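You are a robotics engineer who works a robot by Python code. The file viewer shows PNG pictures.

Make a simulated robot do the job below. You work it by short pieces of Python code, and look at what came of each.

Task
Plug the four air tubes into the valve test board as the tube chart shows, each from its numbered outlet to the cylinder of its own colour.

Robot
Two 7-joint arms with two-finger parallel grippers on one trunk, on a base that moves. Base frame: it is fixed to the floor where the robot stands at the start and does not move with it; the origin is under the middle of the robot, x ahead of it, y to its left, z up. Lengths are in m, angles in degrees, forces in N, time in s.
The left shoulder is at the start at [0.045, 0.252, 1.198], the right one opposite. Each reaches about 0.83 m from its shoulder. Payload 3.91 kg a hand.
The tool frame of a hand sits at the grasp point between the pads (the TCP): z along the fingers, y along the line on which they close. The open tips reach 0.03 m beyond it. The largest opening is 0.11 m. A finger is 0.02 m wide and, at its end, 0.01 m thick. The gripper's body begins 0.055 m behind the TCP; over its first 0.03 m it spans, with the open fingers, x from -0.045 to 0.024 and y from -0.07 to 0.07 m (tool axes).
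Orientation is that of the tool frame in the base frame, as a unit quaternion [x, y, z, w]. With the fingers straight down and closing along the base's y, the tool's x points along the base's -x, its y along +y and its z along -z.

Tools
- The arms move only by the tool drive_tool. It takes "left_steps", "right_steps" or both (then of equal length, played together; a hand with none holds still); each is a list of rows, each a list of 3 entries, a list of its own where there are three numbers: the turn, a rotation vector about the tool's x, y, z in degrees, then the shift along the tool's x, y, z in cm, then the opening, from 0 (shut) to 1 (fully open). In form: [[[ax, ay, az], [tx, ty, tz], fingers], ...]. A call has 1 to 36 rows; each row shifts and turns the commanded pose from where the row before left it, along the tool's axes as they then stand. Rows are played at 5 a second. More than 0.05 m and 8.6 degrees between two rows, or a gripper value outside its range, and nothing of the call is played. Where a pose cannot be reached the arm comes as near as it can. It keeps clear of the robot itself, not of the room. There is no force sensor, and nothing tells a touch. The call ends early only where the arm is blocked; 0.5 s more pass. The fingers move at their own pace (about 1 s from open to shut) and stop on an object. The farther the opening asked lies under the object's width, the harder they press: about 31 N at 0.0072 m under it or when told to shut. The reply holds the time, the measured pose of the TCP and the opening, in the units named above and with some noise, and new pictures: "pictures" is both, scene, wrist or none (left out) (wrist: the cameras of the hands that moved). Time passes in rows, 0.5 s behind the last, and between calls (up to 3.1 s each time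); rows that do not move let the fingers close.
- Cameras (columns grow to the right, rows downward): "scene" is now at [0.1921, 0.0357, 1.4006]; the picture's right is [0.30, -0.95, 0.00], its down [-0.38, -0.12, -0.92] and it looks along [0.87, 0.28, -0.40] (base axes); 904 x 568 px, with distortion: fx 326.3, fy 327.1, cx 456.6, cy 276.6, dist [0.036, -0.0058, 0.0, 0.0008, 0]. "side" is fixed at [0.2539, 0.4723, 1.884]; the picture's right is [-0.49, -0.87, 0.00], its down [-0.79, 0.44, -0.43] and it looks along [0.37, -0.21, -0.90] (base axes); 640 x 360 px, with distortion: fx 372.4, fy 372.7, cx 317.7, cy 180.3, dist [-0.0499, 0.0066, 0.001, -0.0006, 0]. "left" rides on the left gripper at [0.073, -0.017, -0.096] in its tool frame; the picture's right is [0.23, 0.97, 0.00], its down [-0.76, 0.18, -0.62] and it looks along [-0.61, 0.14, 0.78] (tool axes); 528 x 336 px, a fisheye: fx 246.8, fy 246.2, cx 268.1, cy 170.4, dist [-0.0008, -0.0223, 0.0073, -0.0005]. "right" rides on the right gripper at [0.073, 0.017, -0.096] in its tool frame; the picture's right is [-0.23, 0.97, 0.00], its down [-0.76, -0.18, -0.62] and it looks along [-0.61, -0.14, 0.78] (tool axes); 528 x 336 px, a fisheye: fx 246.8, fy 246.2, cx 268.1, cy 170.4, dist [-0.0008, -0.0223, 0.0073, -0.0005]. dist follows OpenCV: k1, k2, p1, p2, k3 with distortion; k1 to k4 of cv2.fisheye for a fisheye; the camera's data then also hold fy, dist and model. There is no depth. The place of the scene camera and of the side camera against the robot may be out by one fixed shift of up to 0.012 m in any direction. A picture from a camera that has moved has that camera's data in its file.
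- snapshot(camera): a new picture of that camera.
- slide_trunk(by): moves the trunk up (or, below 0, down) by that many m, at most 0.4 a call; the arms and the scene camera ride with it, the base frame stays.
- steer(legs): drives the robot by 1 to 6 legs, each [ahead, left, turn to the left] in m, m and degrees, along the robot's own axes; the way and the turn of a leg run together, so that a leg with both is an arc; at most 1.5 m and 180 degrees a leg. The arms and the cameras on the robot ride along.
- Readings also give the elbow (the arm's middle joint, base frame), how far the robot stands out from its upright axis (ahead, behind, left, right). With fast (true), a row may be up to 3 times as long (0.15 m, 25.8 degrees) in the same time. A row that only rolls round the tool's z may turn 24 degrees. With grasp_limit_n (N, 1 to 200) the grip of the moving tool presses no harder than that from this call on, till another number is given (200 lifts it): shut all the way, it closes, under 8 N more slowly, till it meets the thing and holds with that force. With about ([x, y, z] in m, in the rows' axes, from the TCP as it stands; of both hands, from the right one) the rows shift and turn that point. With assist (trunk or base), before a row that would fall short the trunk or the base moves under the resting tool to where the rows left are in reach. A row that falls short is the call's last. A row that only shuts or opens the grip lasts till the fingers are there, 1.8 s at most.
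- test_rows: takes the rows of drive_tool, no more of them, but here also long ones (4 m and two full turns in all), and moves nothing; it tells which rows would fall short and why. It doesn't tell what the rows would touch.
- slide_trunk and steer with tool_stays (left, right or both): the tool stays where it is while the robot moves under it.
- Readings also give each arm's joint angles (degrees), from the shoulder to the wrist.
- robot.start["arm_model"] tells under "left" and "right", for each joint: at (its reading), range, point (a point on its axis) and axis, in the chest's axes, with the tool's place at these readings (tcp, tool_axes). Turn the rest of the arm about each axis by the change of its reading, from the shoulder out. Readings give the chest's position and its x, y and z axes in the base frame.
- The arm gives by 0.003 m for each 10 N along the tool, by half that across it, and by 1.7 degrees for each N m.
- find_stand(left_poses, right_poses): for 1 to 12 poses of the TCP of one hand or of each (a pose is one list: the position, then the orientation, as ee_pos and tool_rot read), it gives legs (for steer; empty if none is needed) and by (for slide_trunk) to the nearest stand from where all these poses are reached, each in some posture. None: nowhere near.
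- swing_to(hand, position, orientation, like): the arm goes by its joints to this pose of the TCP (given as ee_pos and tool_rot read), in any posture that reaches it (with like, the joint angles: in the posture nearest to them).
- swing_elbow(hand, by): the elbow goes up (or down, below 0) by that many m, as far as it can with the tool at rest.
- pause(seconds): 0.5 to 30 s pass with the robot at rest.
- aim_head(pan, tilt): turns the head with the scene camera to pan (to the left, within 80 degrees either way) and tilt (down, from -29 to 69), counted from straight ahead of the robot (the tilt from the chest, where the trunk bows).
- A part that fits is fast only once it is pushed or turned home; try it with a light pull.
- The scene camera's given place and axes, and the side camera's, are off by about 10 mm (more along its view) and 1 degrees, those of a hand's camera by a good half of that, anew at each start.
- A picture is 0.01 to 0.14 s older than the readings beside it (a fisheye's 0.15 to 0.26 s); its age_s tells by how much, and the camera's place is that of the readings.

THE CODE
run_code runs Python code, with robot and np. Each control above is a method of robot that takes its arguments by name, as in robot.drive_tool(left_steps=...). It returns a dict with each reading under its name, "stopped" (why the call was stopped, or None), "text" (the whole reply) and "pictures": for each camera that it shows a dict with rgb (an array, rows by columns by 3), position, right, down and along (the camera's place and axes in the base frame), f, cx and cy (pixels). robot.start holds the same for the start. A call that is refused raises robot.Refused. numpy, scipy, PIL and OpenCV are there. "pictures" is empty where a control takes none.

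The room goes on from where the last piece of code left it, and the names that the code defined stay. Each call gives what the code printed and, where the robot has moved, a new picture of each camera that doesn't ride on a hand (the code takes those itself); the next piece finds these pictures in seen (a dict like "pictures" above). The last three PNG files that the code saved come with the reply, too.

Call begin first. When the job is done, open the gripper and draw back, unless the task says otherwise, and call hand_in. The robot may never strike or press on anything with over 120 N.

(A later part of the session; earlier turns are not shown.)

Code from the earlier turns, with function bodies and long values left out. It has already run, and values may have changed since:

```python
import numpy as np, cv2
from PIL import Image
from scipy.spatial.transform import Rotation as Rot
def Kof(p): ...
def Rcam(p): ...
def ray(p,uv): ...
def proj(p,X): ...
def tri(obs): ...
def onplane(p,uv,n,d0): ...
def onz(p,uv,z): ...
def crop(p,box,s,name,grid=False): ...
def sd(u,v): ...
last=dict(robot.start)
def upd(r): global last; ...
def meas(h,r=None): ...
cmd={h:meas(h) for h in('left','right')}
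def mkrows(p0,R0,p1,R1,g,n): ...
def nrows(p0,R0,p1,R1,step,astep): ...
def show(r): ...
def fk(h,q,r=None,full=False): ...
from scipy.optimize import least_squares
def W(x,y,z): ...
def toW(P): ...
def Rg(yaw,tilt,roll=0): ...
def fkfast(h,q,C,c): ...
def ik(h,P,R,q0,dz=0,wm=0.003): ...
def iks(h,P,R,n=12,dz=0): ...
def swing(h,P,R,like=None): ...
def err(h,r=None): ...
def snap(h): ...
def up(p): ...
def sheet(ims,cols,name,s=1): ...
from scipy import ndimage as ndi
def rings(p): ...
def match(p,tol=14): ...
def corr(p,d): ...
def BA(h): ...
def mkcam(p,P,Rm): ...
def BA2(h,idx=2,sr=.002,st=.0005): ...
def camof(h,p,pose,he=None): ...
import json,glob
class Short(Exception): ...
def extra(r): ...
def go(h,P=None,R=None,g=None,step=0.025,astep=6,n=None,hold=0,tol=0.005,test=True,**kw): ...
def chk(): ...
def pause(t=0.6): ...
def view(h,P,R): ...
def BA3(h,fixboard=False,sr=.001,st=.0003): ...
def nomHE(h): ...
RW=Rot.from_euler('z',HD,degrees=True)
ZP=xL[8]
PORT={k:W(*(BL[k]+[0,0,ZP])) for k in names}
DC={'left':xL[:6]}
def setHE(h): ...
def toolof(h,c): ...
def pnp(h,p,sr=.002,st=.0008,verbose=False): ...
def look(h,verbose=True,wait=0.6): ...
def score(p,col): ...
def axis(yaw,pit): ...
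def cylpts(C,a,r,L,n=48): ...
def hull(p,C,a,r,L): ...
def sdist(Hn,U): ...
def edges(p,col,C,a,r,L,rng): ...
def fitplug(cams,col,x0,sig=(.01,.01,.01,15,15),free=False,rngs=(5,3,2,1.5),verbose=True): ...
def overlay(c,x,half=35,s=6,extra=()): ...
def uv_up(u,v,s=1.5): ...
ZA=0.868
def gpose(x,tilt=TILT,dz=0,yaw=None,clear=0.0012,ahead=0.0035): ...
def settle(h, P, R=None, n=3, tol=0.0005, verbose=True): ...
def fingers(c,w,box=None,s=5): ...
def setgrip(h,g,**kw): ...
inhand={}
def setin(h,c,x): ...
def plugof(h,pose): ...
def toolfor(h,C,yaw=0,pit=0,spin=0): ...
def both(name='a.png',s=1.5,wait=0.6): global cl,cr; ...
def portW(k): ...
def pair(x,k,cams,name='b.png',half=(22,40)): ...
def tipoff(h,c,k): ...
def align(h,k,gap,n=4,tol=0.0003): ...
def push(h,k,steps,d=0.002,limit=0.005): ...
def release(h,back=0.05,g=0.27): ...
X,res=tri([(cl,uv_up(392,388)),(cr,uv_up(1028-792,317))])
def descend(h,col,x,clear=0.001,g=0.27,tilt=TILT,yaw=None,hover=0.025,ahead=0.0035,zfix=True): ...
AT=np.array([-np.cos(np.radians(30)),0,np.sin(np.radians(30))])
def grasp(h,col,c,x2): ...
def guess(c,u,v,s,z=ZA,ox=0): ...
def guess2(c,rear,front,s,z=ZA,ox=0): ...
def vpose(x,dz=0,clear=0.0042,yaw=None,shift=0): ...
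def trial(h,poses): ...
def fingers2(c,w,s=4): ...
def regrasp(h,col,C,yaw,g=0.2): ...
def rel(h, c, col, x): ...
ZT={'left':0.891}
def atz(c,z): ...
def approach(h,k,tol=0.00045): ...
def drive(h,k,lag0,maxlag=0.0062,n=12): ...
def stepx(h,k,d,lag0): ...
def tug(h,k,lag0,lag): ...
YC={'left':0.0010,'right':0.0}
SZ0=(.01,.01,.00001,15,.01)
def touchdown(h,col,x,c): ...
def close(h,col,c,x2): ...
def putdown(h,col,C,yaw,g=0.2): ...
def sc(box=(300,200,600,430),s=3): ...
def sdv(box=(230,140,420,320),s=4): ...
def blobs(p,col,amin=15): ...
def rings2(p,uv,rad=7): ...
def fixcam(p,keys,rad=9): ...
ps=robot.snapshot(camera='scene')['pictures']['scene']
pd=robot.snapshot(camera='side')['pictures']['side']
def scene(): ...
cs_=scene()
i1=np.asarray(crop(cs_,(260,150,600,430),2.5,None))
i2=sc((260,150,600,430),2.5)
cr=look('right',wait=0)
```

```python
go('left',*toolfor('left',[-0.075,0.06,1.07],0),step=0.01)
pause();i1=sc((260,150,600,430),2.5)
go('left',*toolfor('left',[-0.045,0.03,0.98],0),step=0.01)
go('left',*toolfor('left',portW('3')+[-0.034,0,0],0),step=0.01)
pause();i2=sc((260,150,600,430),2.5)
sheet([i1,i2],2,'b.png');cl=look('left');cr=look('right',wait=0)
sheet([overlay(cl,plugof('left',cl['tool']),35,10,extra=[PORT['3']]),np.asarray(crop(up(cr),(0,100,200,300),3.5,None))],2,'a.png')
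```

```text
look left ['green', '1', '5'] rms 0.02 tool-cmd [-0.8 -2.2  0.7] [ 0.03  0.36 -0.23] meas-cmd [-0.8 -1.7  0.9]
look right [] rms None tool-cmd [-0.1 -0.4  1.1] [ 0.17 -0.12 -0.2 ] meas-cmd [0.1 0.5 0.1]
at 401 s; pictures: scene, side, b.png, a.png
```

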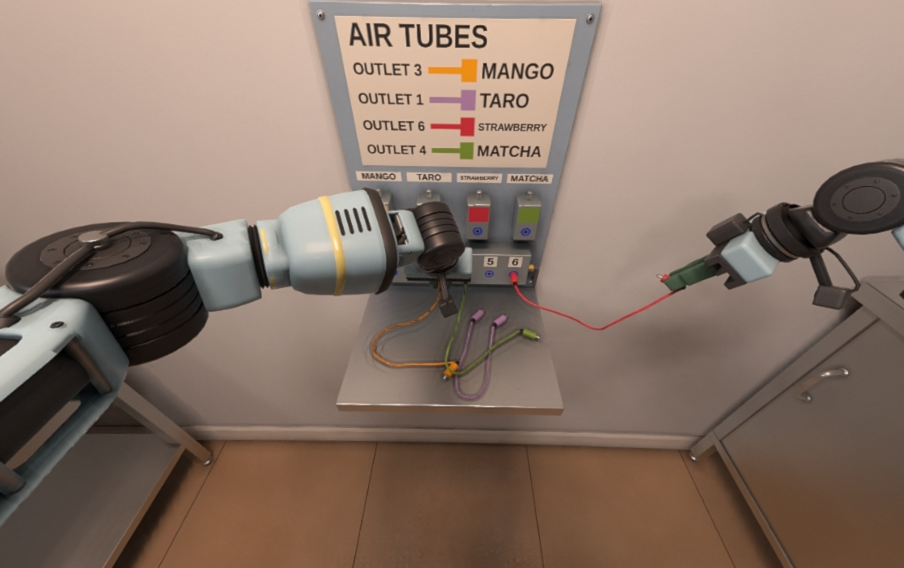

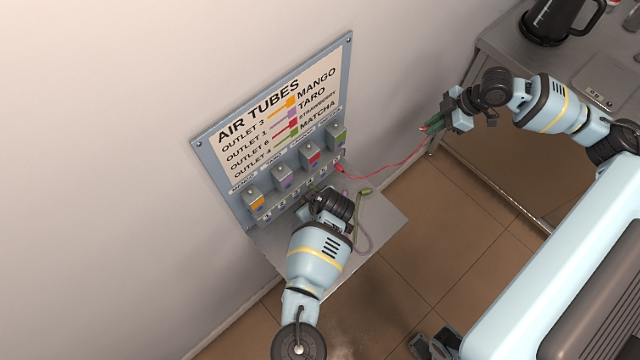

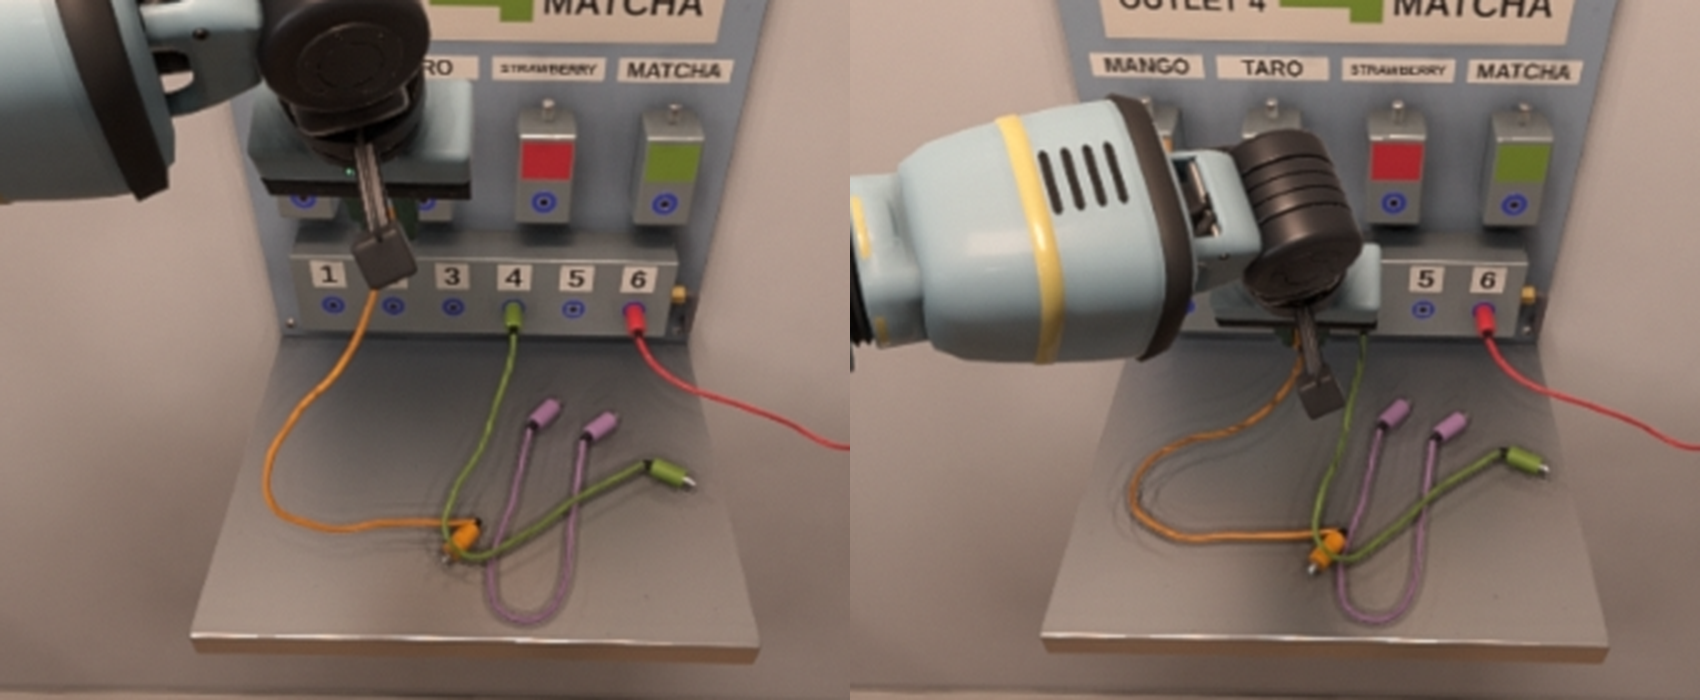

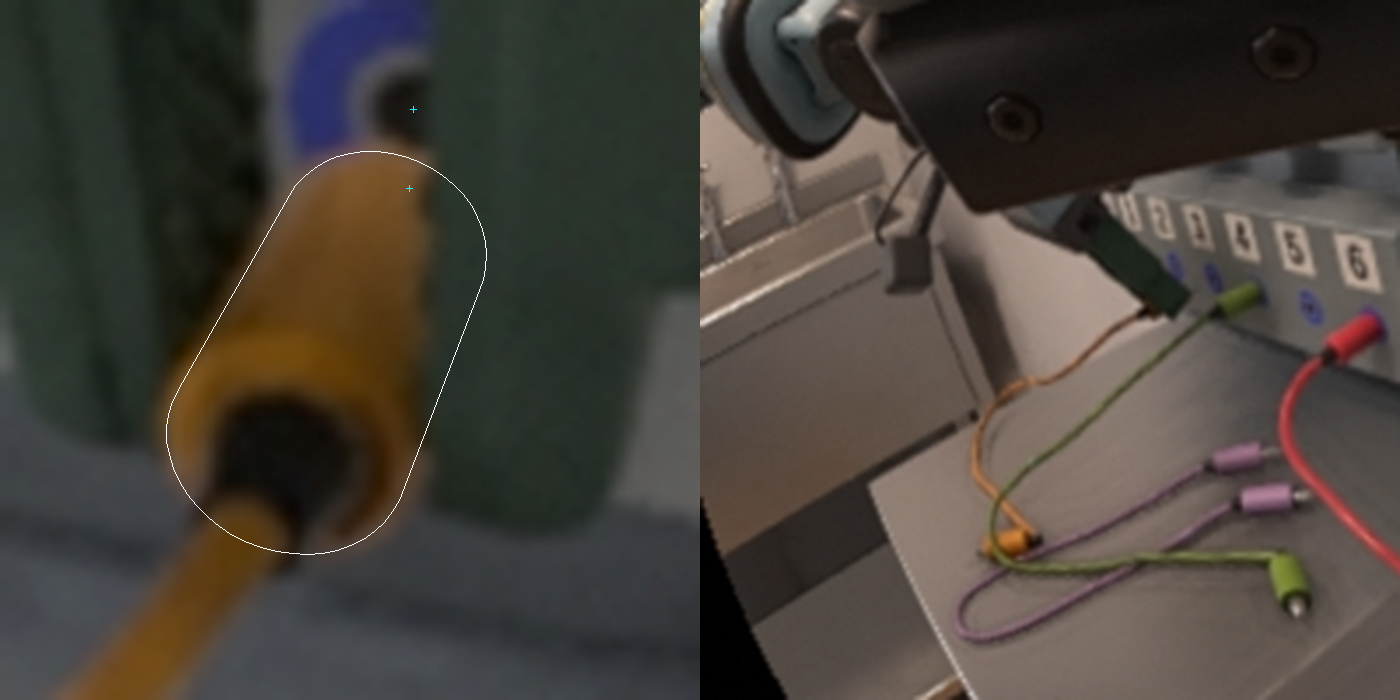

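```python
cl,lag0=approach('left','3')
cl,t,lag=drive('left','3',lag0)
sheet([overlay(cl,plugof('left',cl['tool']),35,8,extra=[PORT['3']])],1,'b.png')
```

```text
appr tip [-13.4   -2.27   0.52] ang [-0.23 -0.37] rings 3
 appr tip [-9.11 -0.4  -0.52] ang [-0.29 -0.45] rings 3
 appr tip [-4.61 -0.04  0.02] ang [-0.24 -0.37] rings 3
 appr tip [-2.59  0.08 -0.06] ang [-0.27 -0.4 ] rings 4
 push tip [-0.62  0.29 -0.13] lag [ 0.03 -0.19  0.07] ang [-0.22 -0.4 ] w 0.0121 4
 push tip [ 1.15  0.27 -0.13] lag [ 0.26 -0.18  0.02] ang [-0.26 -0.52] w 0.0121 4
 push tip [ 2.34  0.28 -0.09] lag [ 1.06 -0.21 -0.07] ang [-0.31 -0.66] w 0.0121 4
 push tip [ 3.66  0.27 -0.19] lag [ 1.75 -0.21  0.07] ang [-0.33 -0.57] w 0.0121 4
 push tip [ 5.28  0.25 -0.3 ] lag [ 2.13 -0.15  0.07] ang [-0.23 -0.86] w 0.0121 4
 push tip [ 6.62  0.27 -0.37] lag [ 2.79 -0.16  0.13] ang [-0.2  -0.87] w 0.0121 4
 push tip [ 7.81  0.22 -0.43] lag [ 3.59 -0.13  0.2 ] ang [-0.27 -0.87] w 0.0121 4
 push tip [ 9.88  0.13 -0.62] lag [ 3.53 -0.02  0.37] ang [-0.21 -0.91] w 0.0126 3
 push tip [10.1   0.17 -0.63] lag [ 5.3  -0.02  0.31] ang [-0.09 -1.1 ] w 0.0125 3
at 413 s; pictures: scene, side, b.png
```

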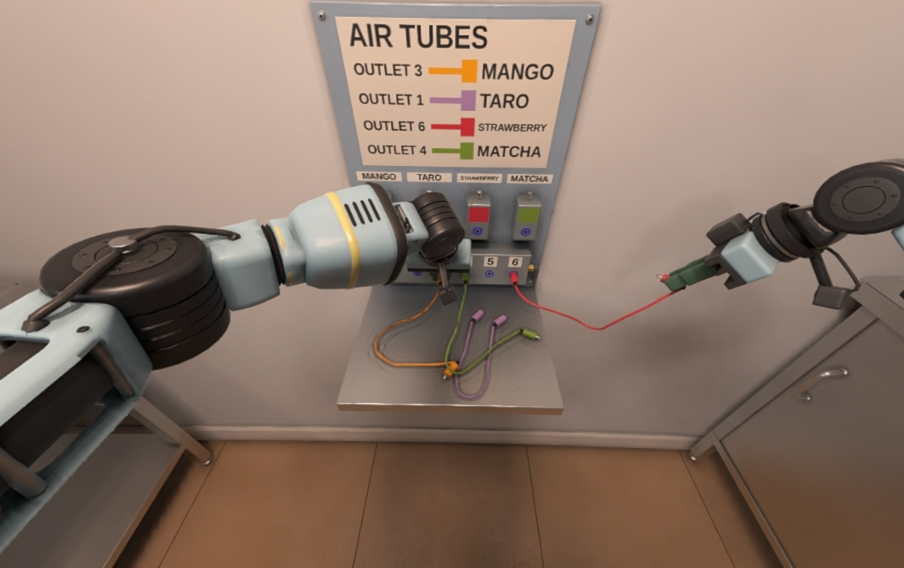

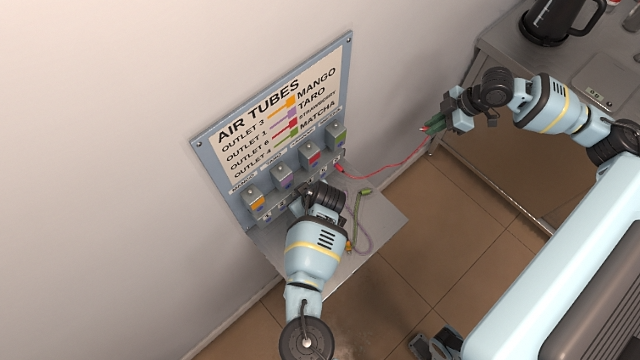

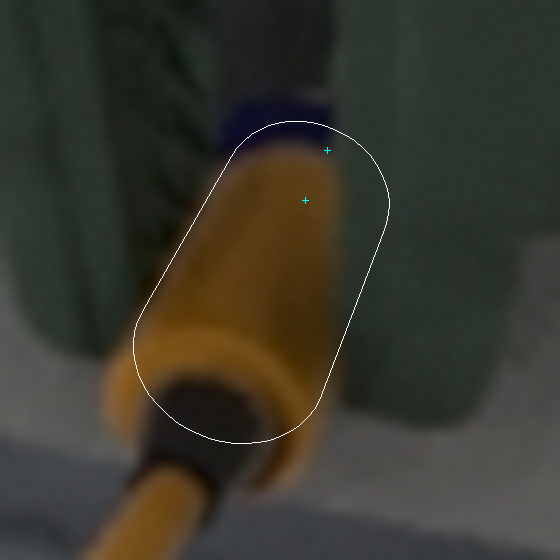

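```python
t,lag=stepx('left','3',-lag[0],lag0)
cl=look('left');x=plugof('left',cl['tool']);x[0]-=0.005
xs=fitplug([cl],'orange',x,sig=(.005,.0003,.0003,1,1),rngs=(3,2,1.5));print(last['left_width'])
cr=look('right',wait=0)
sheet([overlay(cl,xs,35,8,extra=[PORT['3']]),overlay(cr,xs,20,14,extra=[PORT['3']])],2,'b.png')
```

```text
step -5.3 tip [10.12  0.25 -0.55] lag [-0.01 -0.12  0.52] ang [-0.17 -0.32] 3
look left ['1', '2', '5'] rms 0.04 tool-cmd [-2.1 -1.9 -0.4] [ 0.05  0.29 -0.16] meas-cmd [-2.5 -1.9 -0.6]
orange C [-0.0189  0.0249  0.9365] yaw 0.3 pit 1.1  n [73] rms 0.37
0.0126
look right [] rms None tool-cmd [-0.1 -0.4  1. ] [ 0.17 -0.12 -0.21] meas-cmd [-0.4 -0.4  0.6]
at 415 s; pictures: scene, side, b.png
```

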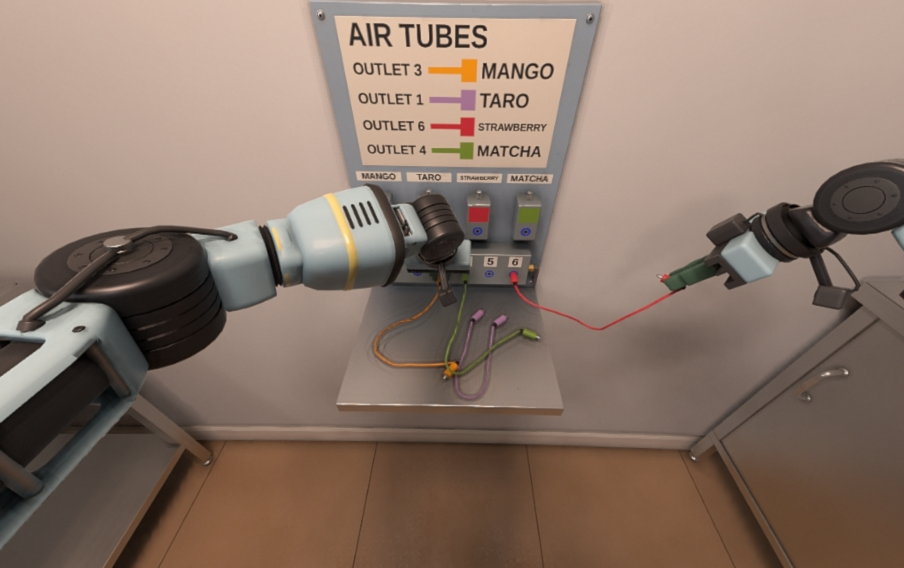

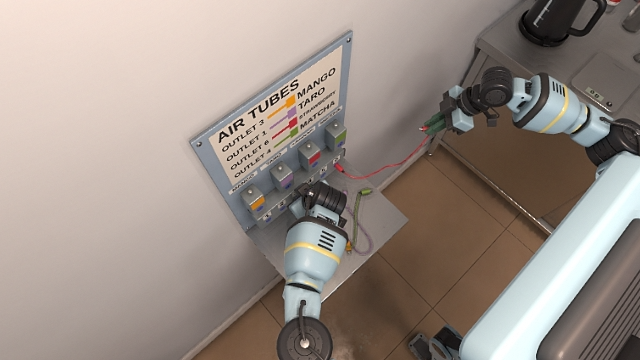

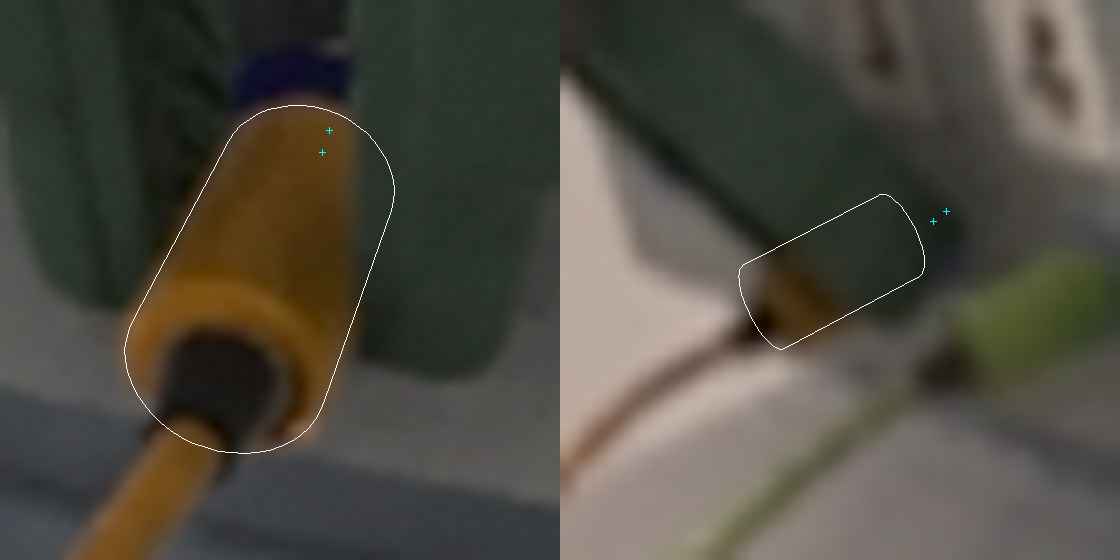

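```python
setin('left',cl,xs);inhand['left']=(inhand['left'][0],AT.copy())
t,lag=stepx('left','3',-0.0012,lag0)
t,lag=stepx('left','3',-0.0012,lag0)
cl=look('left');x=plugof('left',cl['tool'])
xs=fitplug([cl],'orange',x,sig=(.005,.0003,.0003,1,1),rngs=(3,2,1.5));print(x)
```

```text
inhand left [ 6.41  0.86 21.88] [-0.878  0.008  0.479]
 step -1.2 tip [ 2.61 -0.17  0.07] lag [-1.18 -0.13  0.57] ang [-0.15 -0.06] 3
 step -1.2 tip [ 2.32 -0.2   0.09] lag [-2.09 -0.1   0.54] ang [-0.17 -0.11] 4
look left ['green', '1', '2', '5'] rms 0.05 tool-cmd [-0.4 -1.9 -0.4] [ 0.05  0.09 -0.18] meas-cmd [-0.7 -1.6 -0.4]
orange C [-0.0198  0.0248  0.9367] yaw 0.2 pit 1.4  n [72] rms 0.39
[-0.0195  0.0249  0.9365 -0.1801 -0.0859]
at 417 s; pictures: scene, side
```

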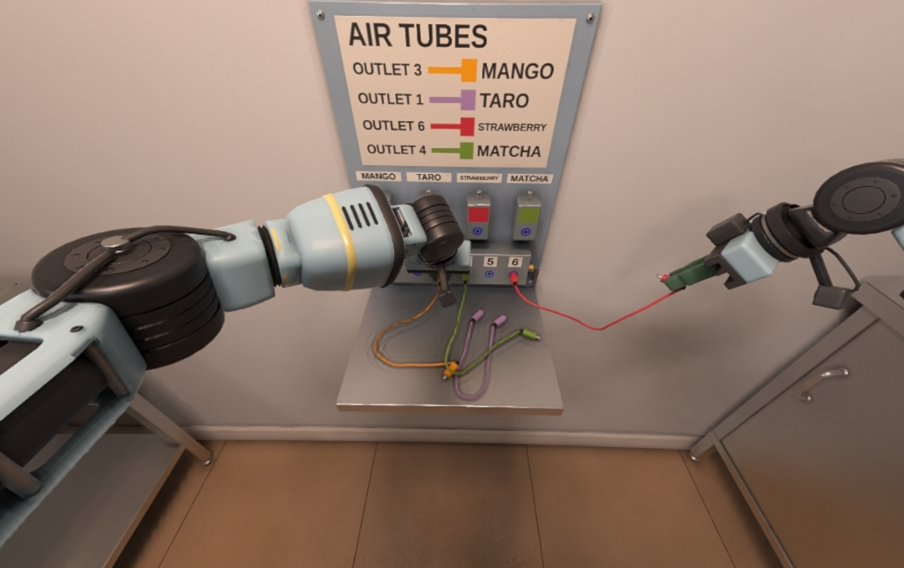

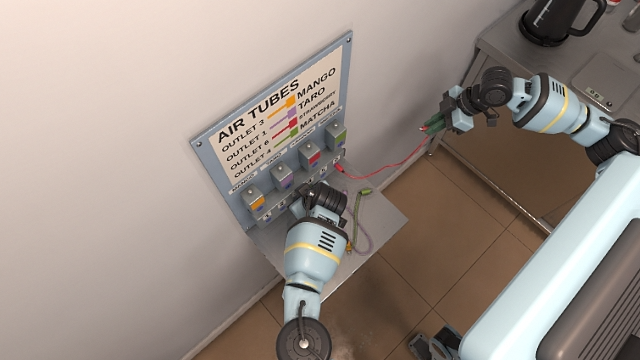

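```python
t,lag=stepx('left','3',0.004,lag0)
t,lag=stepx('left','3',-0.0014,lag0)
setgrip('left',0.0,grasp_limit_n=1.5);pause(0.8)
go('left',cmd['left'][0]+RW.apply([-0.011,0,-0.002]),step=0.002)
cl=look('left')
xs=fitplug([cl],'orange',[-0.0192,0.025,ZP,0,0],sig=(.005,.0003,.0003,1,1),rngs=(5,3,2,1.5));print(last['left_width']);setin('left',cl,xs)
sheet([overlay(cl,xs,35,8,extra=[PORT['3']])],1,'b.png')
```

```text
step 4.0 tip [ 2.01 -0.17  0.13] lag [ 2.22 -0.15  0.35] ang [-0.18 -0.52] 3
 step -1.4 tip [ 2.   -0.17  0.13] lag [ 0.83 -0.14  0.41] ang [-0.17 -0.34] 3
left width 0.0135 
look left ['green', '1', '5'] rms 0.01 tool-cmd [-2.4 -0.9  0.7] [ 0.07  0.28 -0.13] meas-cmd [-1.5 -1.1  1.1]
orange C [-0.0307  0.0258  0.9363] yaw 0.8 pit 2.2  n [81] rms 0.40
0.0137
inhand left [ 6.6   0.79 20.92] [-0.887  0.016  0.462]
at 423 s; pictures: scene, side, b.png
```

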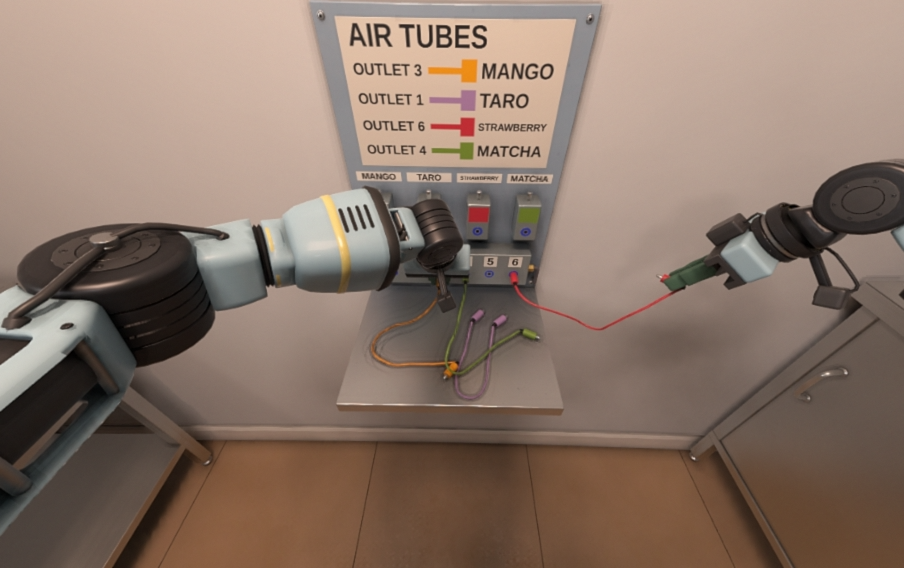

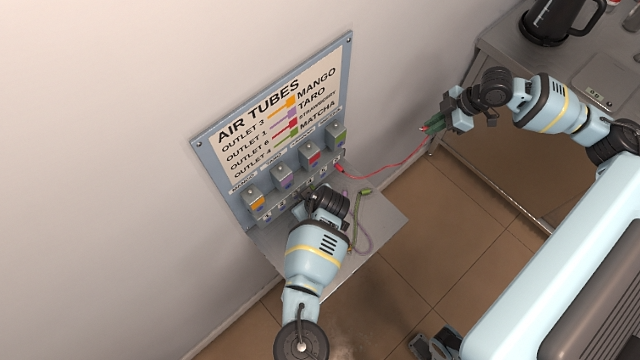

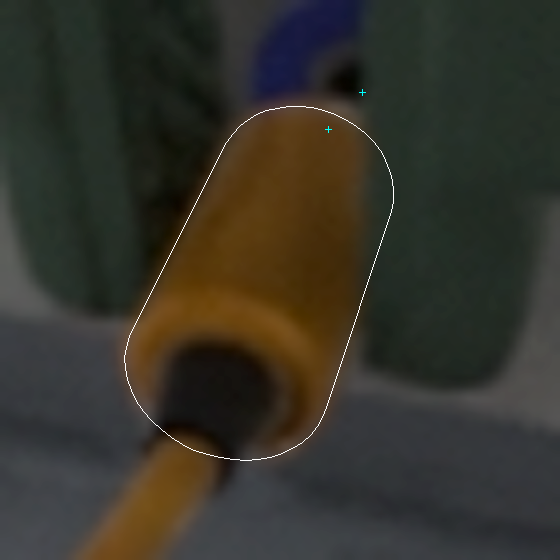

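```python
setgrip('left',0.0,grasp_limit_n=200)
def loadpic(f):
    j=json.load(open(f));p={k:(np.array(v) if isinstance(v,list) else v) for k,v in j.items()};p['rgb']=np.asarray(Image.open(f[:-5]+'.png').convert('RGB'));return p
def inhandfit(h,p,col,x0,sig=(.005,.0003,.0003,.3,3)):
    # fit in a canonical frame: tool at Rg(0,30), TCP at W(0,0,1); gives (fwd,lat,up,yaw,pitch)
    c=camof(h,{k:v for k,v in p.items() if not k.startswith('_s')},(W(0,0,1),Rg(0,30)))
    x=fitplug([c],col,np.array(x0)+[0,0,1,0,0],sig=sig,rngs=(3,2,1.5),verbose=False)
    return x-[0,0,1,0,0],c
fs=sorted(glob.glob('pics/*_left.json'),key=lambda f:int(f.split('/')[1].split('_')[0]))[-26:]
x0=np.array([0.0129,0.0012,-0.0227,0,0]);ims=[]
for f in fs:
    p=loadpic(f);x,c=inhandfit('left',p,'orange',x0);x0=np.array([x[0],0.0012,-0.0227,0,0])
    print(f,toW(toolof('left',corr(p,DC['left']))[0]).round(4),(x[:3]*1000).round(2),x[3:].round(1))
    ims.append(overlay(c,np.array([0.0129,0.0012,1-0.0227,0,0]),35,4))
sheet(ims[2:],6,'b.png')
```

```text
left width 0.0127 
pics/635_left.json [-0.1675  0.0693  0.8962] [ 13.33   0.56 -25.63] [ 0.1 -0.6]
pics/640_left.json [-0.1694  0.0667  0.8908] [ 11.87   1.07 -22.02] [ 0.  -0.1]
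pics/644_left.json [-0.1696  0.066   0.8911] [ 11.35   0.98 -21.93] [-0.1  1.1]
pics/656_left.json [-0.139   0.0363  1.0139] [ 11.66   1.11 -22.21] [-0.4 -0.1]
pics/698_left.json [-0.0479  0.0213  0.9597] [ 10.52   0.81 -21.39] [-0.2 -0.8]
pics/702_left.json [-0.0479  0.0213  0.9597] [ 10.9    0.94 -21.64] [-0.1 -0.6]
pics/705_left.json [-0.0418  0.0234  0.9593] [ 11.76   1.09 -22.09] [-0.2 -0.2]
pics/708_left.json [-0.0389  0.0234  0.9584] [ 11.24   1.05 -21.84] [-0.  -0.1]
pics/711_left.json [-0.036   0.0247  0.9582] [ 11.86   1.01 -22.31] [-0.4  1.6]
pics/714_left.json [-0.0347  0.0247  0.9585] [ 11.54   1.01 -22.36] [-0.2  1.4]
pics/717_left.json [-0.0327  0.0242  0.9594] [ 11.42   0.95 -22.34] [-0.2  1.4]
pics/720_left.json [-0.0318  0.024   0.9595] [ 10.31   0.79 -21.89] [-0.4  1.2]
pics/723_left.json [-0.0297  0.0249  0.9599] [ 10.53   0.96 -22.38] [-0.3  1.9]
pics/726_left.json [-0.0288  0.0237  0.959 ] [  9.49   0.91 -22.25] [-0.3  2.1]
pics/729_left.json [-0.0268  0.0247  0.9596] [  8.5    0.92 -22.19] [-0.2  2.1]
pics/732_left.json [-0.0263  0.0237  0.959 ] [  7.31   0.9  -22.15] [0.1 2.1]
pics/735_left.json [-0.0232  0.0242  0.9586] [  6.04   1.01 -22.2 ] [0.3 1.9]
pics/738_left.json [-0.0245  0.0244  0.9583] [  5.4    0.88 -22.19] [0.  2.3]
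pics/742_left.json [-0.0221  0.0237  0.9589] [  5.6    0.91 -22.37] [0.2 2.5]
pics/744_left.json [-0.0221  0.0237  0.9589] [  5.43   0.86 -22.26] [0.1 2.3]
pics/749_left.json [-0.0241  0.0237  0.9575] [  5.69   0.93 -22.46] [0.3 2.6]
pics/752_left.json [-0.025   0.0234  0.9584] [  5.81   1.   -22.45] [0.1 2.6]
pics/754_left.json [-0.0251  0.0235  0.9583] [  5.73   0.89 -22.36] [0.1 2.5]
pics/758_left.json [-0.0247  0.0245  0.9582] [  4.78   0.75 -21.72] [0.2 2. ]
pics/761_left.json [-0.025   0.0231  0.9592] [  5.66   0.89 -22.33] [0.2 2.9]
pics/767_left.json [-0.0353  0.0258  0.9571] [  6.34   1.09 -22.51] [0.3 4.7]
at 423 s; pictures: scene, side, b.png
```

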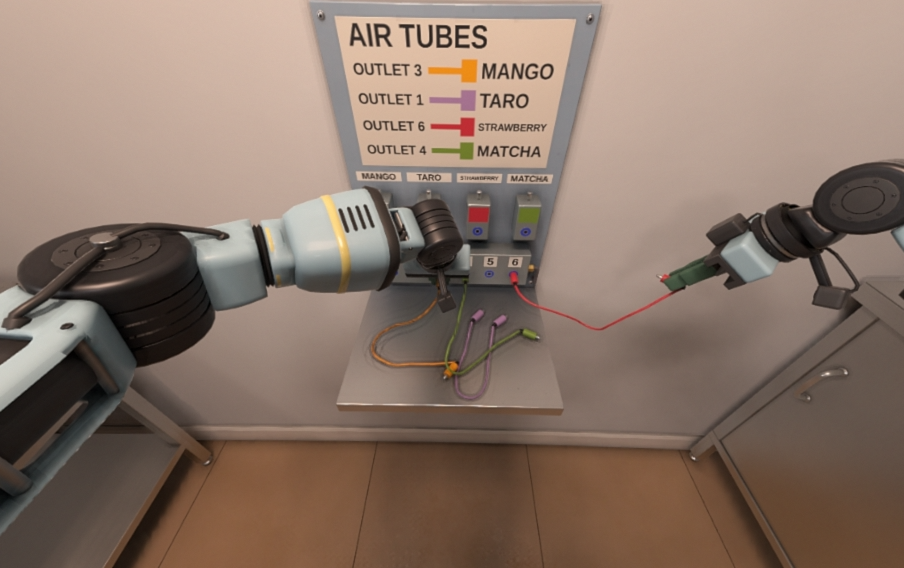

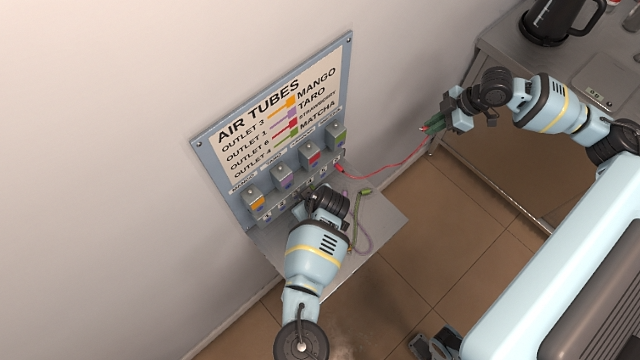

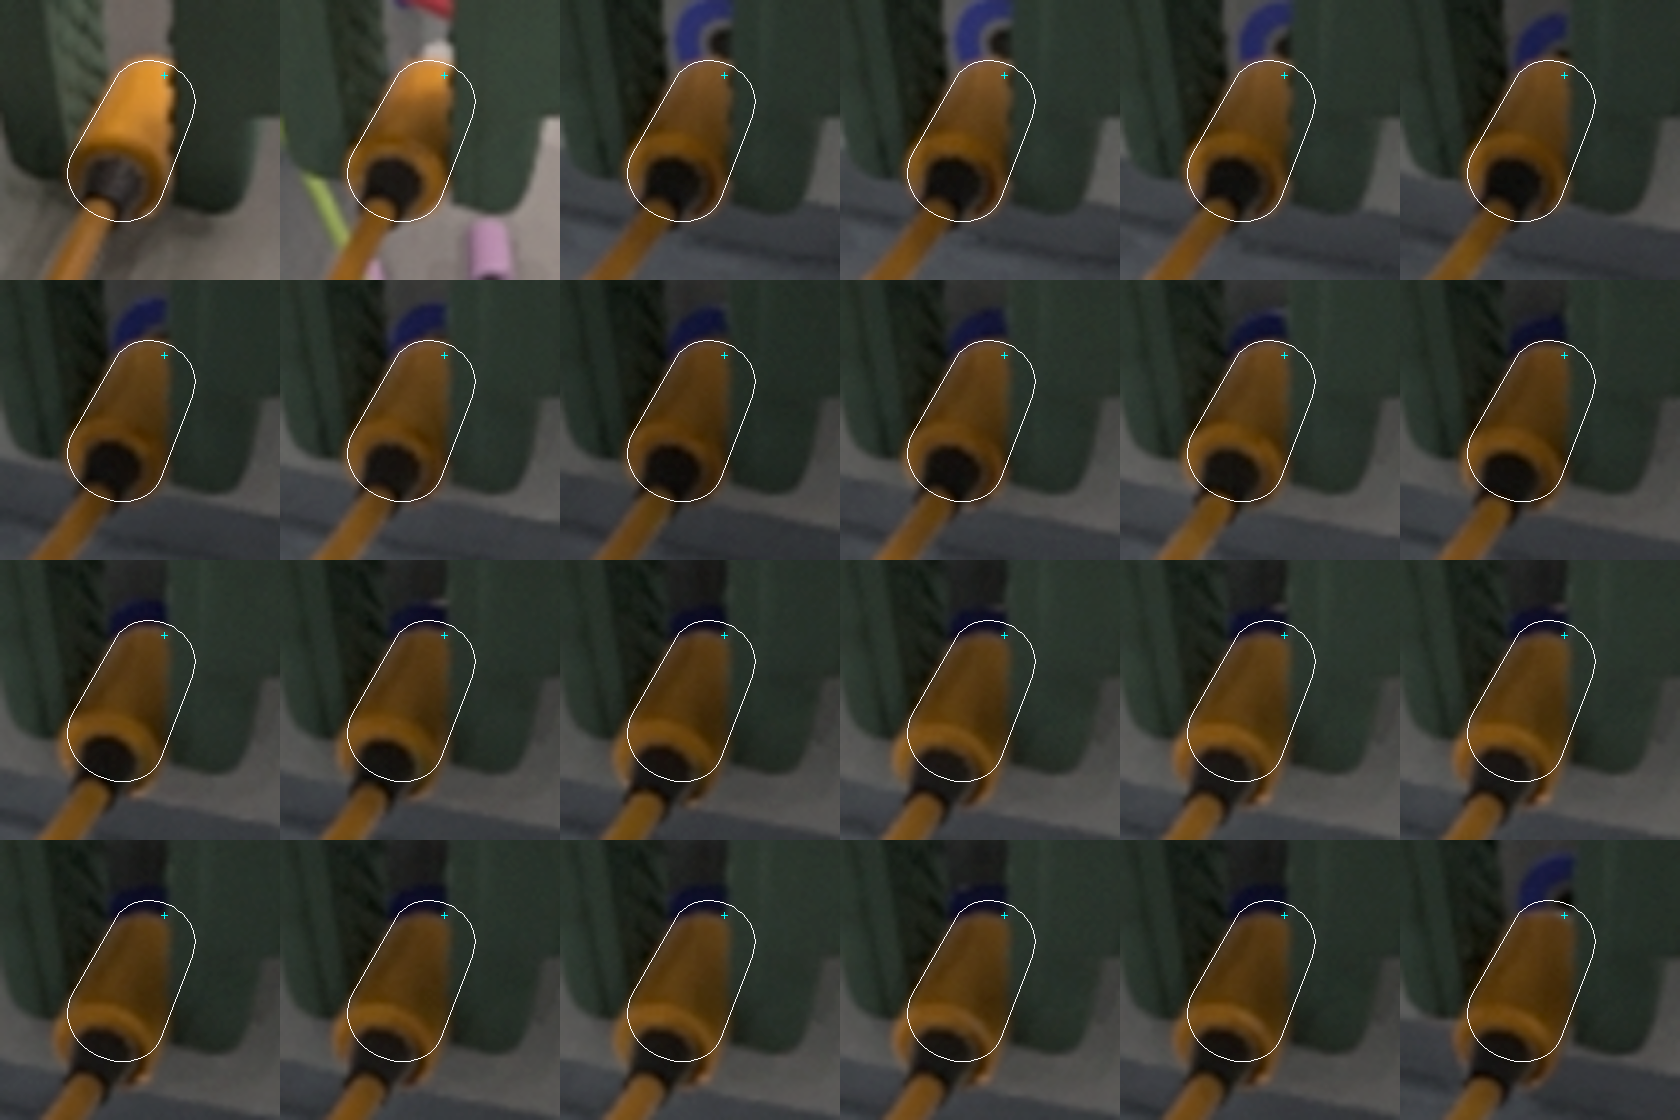

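```python
Rt=Rg(0,30)
def setin_c(h,x): inhand[h]=(Rt.inv().apply(RW.apply(x[:3])),Rt.inv().apply(axis(x[3],x[4])))
setin_c('left',np.array([0.0068,0.001,-0.0227,0,0]))
go('left',*toolfor('left',[-0.06,0.03,0.93],0),step=0.01)
c,x=putdown('left','orange',[-0.06,0.035],-5)
AHEAD=0.0027
def touchdown(h,col,x,c,ahead=0.006):
    off=cmd[h][0]-c['tool'][0];off[2]=0
    P,R=gpose(x,ahead=ahead);P=P+off-R.apply([0,YC[h],0]);P[2]=ZT[h]+0.003
    go(h,P,R,step=0.005,astep=4)
    for i in range(2):
        c=look(h,verbose=False);x=fitplug([c],col,[x[0],x[1],ZA+0.0003,x[3],0],sig=SZ0,rngs=(4,3,2,1.5),verbose=False)
        P2,R2=gpose(x,ahead=ahead);P2=P2-R2.apply([0,YC[h],0]);e=P2-c['tool'][0];e[2]=0
        da=np.degrees((R2*c['tool'][1].inv()).as_rotvec()[2]);print(' off',(RW.inv().apply(e)*1000).round(1),'dyaw %.1f'%da,'z',round(c['tool'][0][2],4))
        if np.linalg.norm(e)<0.0018 and abs(da)<4: break
        go(h,cmd[h][0]+0.8*e,Rot.from_euler('z',da,degrees=True)*cmd[h][1],step=0.004)
    P=cmd[h][0].copy();P[2]=ZT[h]-0.0015;go(h,P,step=0.003)
    c=look(h);c=atz(c,ZT[h]);x2=fitplug([c],col,x,sig=SZ0,rngs=(4,3,2,1.5));setin(h,c,x2)
    return c,x2
c,x2=touchdown('left','orange',x,c,ahead=0.0065)
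Image.fromarray(fingers2(c,last['left_width'],5)).save('b.png')
```

```text
left width 0.0214 
orange C [-0.0633  0.0369  0.8683] yaw -35.0 pit -0.0  n [107] rms 0.35
 off [ 2.6 -0.6  0. ] dyaw -0.8 z 0.8957
 off [-1.1  0.5  0. ] dyaw 0.0 z 0.894
look left [] rms None tool-cmd [-2.7 -1.4  1.3] [-0.04 -0.01 -0.16] meas-cmd [-0.6  0.5  2.4]
orange C [-0.0633  0.035   0.8683] yaw -35.8 pit 0.0  n [93] rms 0.24
inhand left [-2.21  0.22 27.49] [-0.866  0.003  0.5  ]
at 434 s; pictures: scene, side, b.png
```

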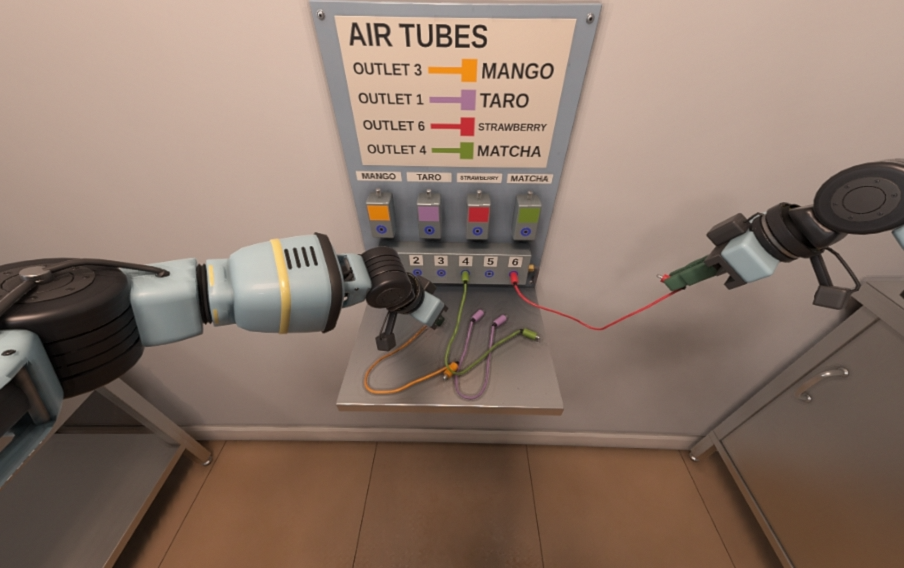

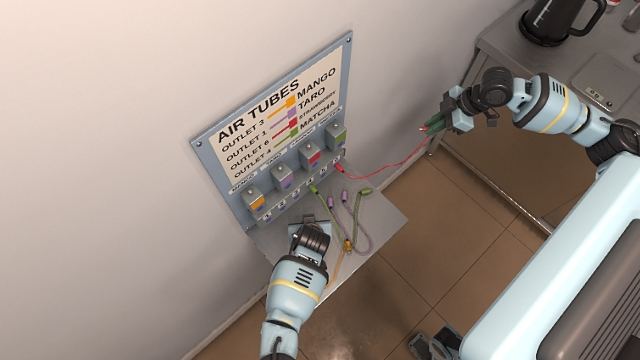

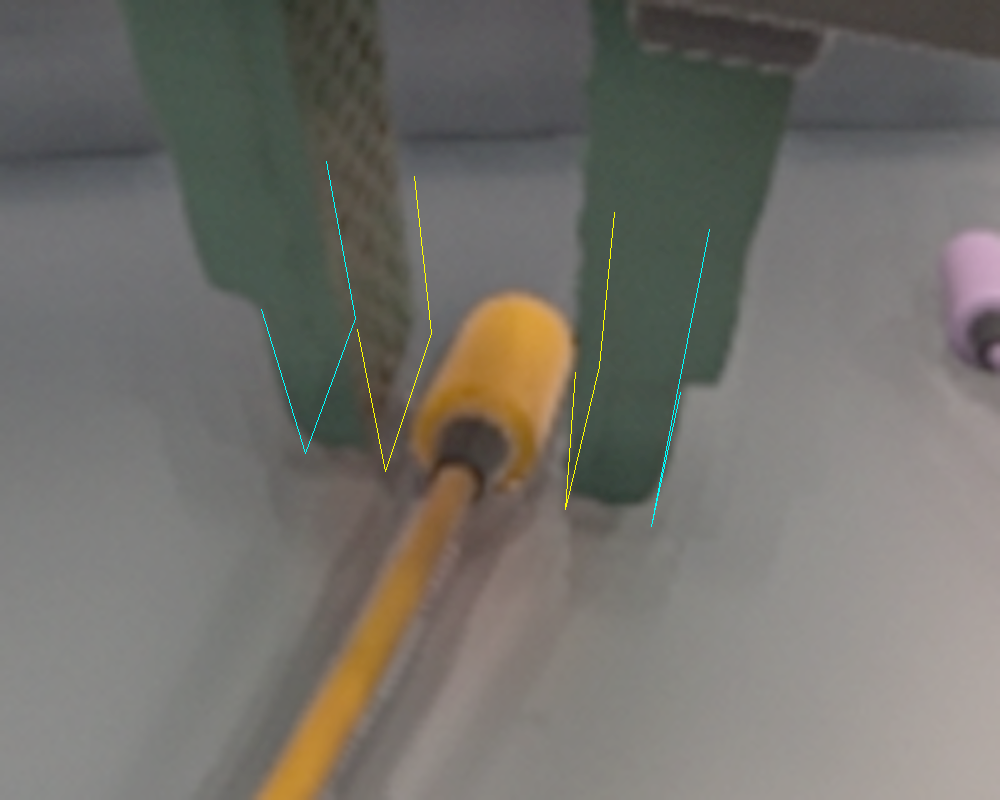

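```python
c1,x3=close('left','orange',c,x2)
go('left',cmd['left'][0]+[0,0,0.03],step=0.01)
go('left',*toolfor('left',portW('3')+[-0.034,0,0],0),step=0.01)
cl,lag0=approach('left','3')
def canon(h):
    C=RW.inv().apply(Rt.apply(inhand[h][0]));return np.r_[C,0,0]
def slipof(h,c,col,s0=0):
    x0=canon(h);x0[0]+=s0
    x,_=inhandfit(h,c,col,x0,sig=(.005,.00002,.00002,.05,.05));return x[0]-canon(h)[0]
sl0=slipof('left',cl,'orange');print('slip base',sl0*1000)
def stepx(h,k,d,lag0,col=None,n=1):
    global slip
    go(h,cmd[h][0]+RW.apply([d,0,0]),n=n,tol=0.013,test=False)
    c=look(h,verbose=False,wait=0.5);t,x=tipoff(h,c,k);lag=plugof(h,cmd[h])[:3]-x[:3]-lag0
    s=''
    if col: slip=slipof(h,c,col,slip+sl0)-sl0;t=t+[slip,0,0];s='slip %.2f'%(slip*1000)
    print(' step %.1f tip'%(d*1000),(t*1000).round(2),'lag',(lag*1000).round(2),'ang',x[3:].round(2),c['n'],s,'w',last[h+'_width']);stepx.c=c;return t,lag
slip=0
for i in range(2): t,lag=stepx('left','3',0.0022,lag0,'orange')
```

```text
left width 0.0124 
orange C [-0.0623  0.039   0.8683] yaw -36.4 pit 0.0  n [60] rms 0.39
inhand left [-2.09  1.33 27.43] [-0.866 -0.007  0.5  ]
 appr tip [-14.22  -0.83  -0.56] ang [ 0.15 -0.06] rings 3
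 appr tip [-9.01 -0.71  0.33] ang [ 0.06 -0.11] rings 3
 appr tip [-4.63 -0.45  0.04] ang [ 0.07 -0.13] rings 3
 appr tip [-2.95  0.22 -0.17] ang [ 0.1  -0.11] rings 3
slip base -0.014333929584612465
 step 2.2 tip [-0.28  0.32  0.  ] lag [-0.33 -0.09 -0.16] ang [ 0.13 -0.08] 4 slip 0.15 w 0.0124
 step 2.2 tip [0.76 0.37 0.03] lag [ 0.85 -0.13 -0.24] ang [ 0.13 -0.23] 4 slip 0.17 w 0.0124
at 444 s; pictures: scene, side
```

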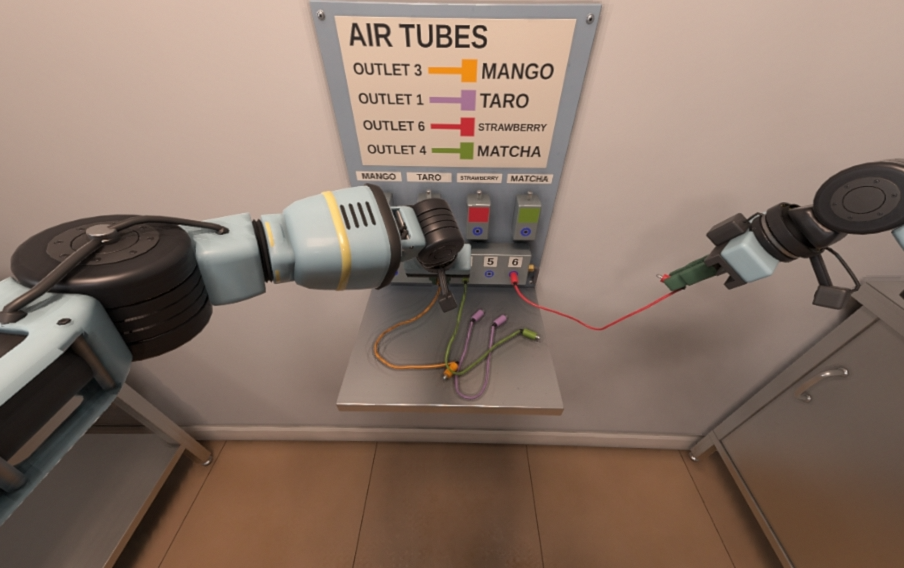

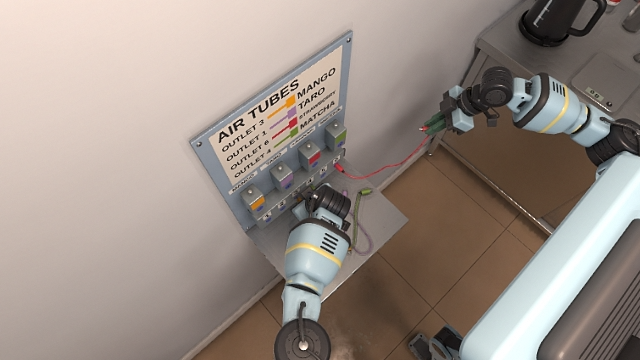

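```python
t,lag=stepx('left','3',0.002,lag0,'orange')
if t[0]>0.0012:
    t,lag=stepx('left','3',0.0128-t[0]-lag[0],lag0,'orange',n=2)
sheet([overlay(stepx.c,plugof('left',stepx.c['tool']),35,8,extra=[PORT['3']])],1,'b.png')
```

```text
step 2.0 tip [ 1.43  0.39 -0.05] lag [ 1.84 -0.16 -0.14] ang [ 0.15 -0.17] 4 slip -0.18 w 0.0124
 step 9.5 tip [ 8.23  0.32 -0.12] lag [ 4.51 -0.07 -0.27] ang [ 0.18 -0.7 ] 4 slip -0.23 w 0.0124
at 446 s; pictures: scene, side, b.png
```

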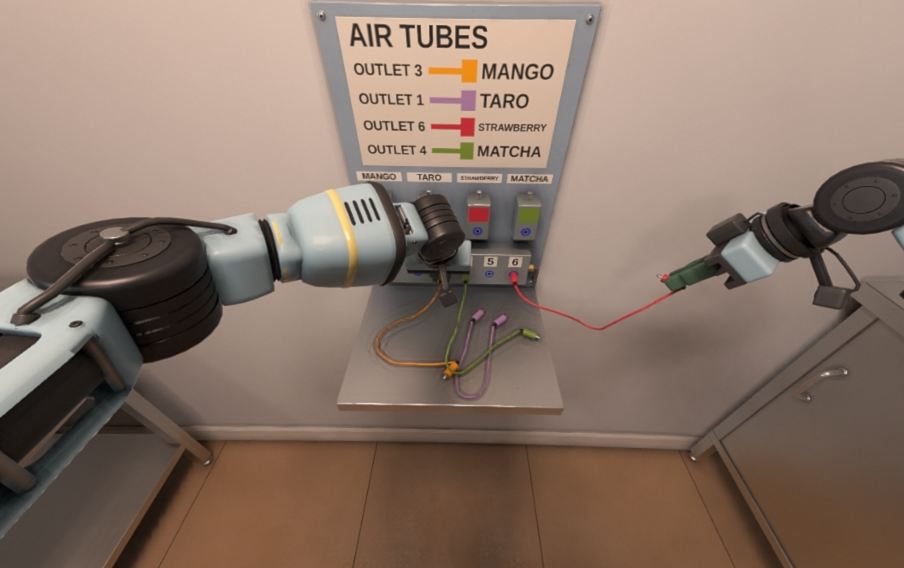

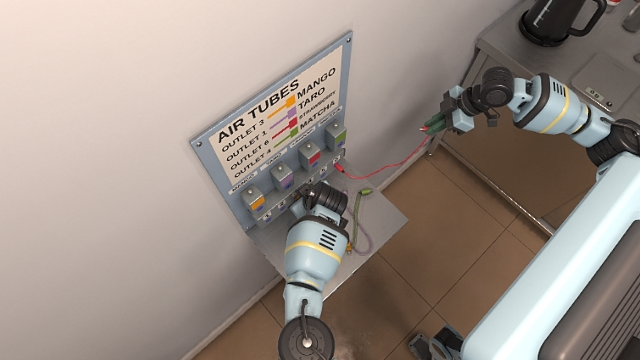

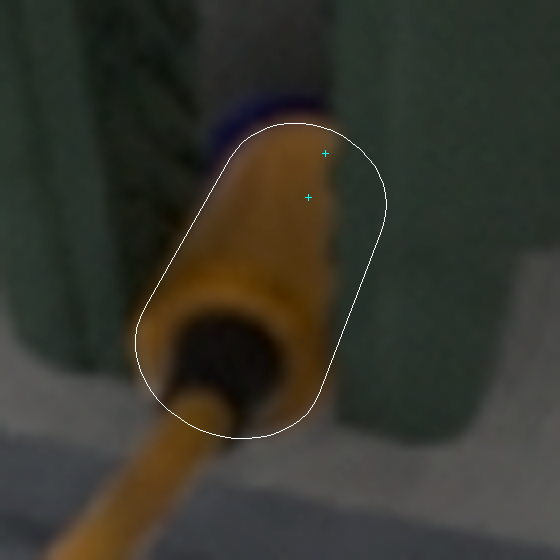

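```python
def tug(h,k,lag0,lag,col):
    t,lag=stepx(h,k,max(0.0012,0.0058-lag[0]),lag0,col);t1=t[0]
    t,lag=stepx(h,k,-lag[0],lag0,col)
    t,lag=stepx(h,k,-0.0025,lag0,col);t2=t[0];l2=lag[0]
    t,lag=stepx(h,k,0.0028,lag0,col)
    ok=t1>0.0068 and t2>t1-0.001 and l2<-0.0015;print('HOLDS' if ok else 'CHECK',round(t1*1e3,2),round(t2*1e3,2));return ok
def seated(h,k,col,name='b.png'):
    c=look(h);xs=fitplug([c],col,[-0.0135,*portW(k)[1:],0,0],sig=(.005,.0002,.0002,1,1),rngs=(2,1.5,1.5))
    sheet([overlay(c,xs,35,8,extra=[PORT[k]])],1,name)
if tug('left','3',lag0,lag,'orange'):
    release('left',g=0.25);seated('left','3','orange')
    go('left',W(-0.14,0.0,1.02),Rg(-35,20),g=0.5);cl=look('left');sheet([up(cl)],1,'a.png',2.5)
```

```text
step 1.3 tip [ 8.27  0.31 -0.13] lag [ 5.77 -0.06 -0.32] ang [ 0.17 -0.86] 4 slip -0.22 w 0.0124
 step -5.8 tip [ 8.43  0.33 -0.11] lag [-0.01 -0.11 -0.12] ang [ 0.09 -0.28] 4 slip -0.07 w 0.0124
 step -2.5 tip [ 8.48  0.34 -0.08] lag [-2.52 -0.15 -0.01] ang [0.02 0.1 ] 4 slip -0.04 w 0.0124
 step 2.8 tip [ 8.53  0.31 -0.06] lag [ 0.31 -0.09 -0.07] ang [ 0.1  -0.01] 4 slip 0.04 w 0.0124
HOLDS 8.27 8.48
left width 0.0276 
look left ['green', '1', '2', '5'] rms 0.06 tool-cmd [-1.6  0.5 -1.6] [-0.03  0.01  0.07] meas-cmd [-0.8  1.1 -2.3]
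orange C [-0.0134  0.0251  0.9364] yaw -0.2 pit -0.0  n [71] rms 0.18
look left ['orange', '2', '1'] rms 0.02 tool-cmd [-2.5  0.3  0.3] [-0.01  0.12  0.02] meas-cmd [-2.6 -0.6  0.8]
at 455 s; pictures: scene, side, b.png, a.png
```

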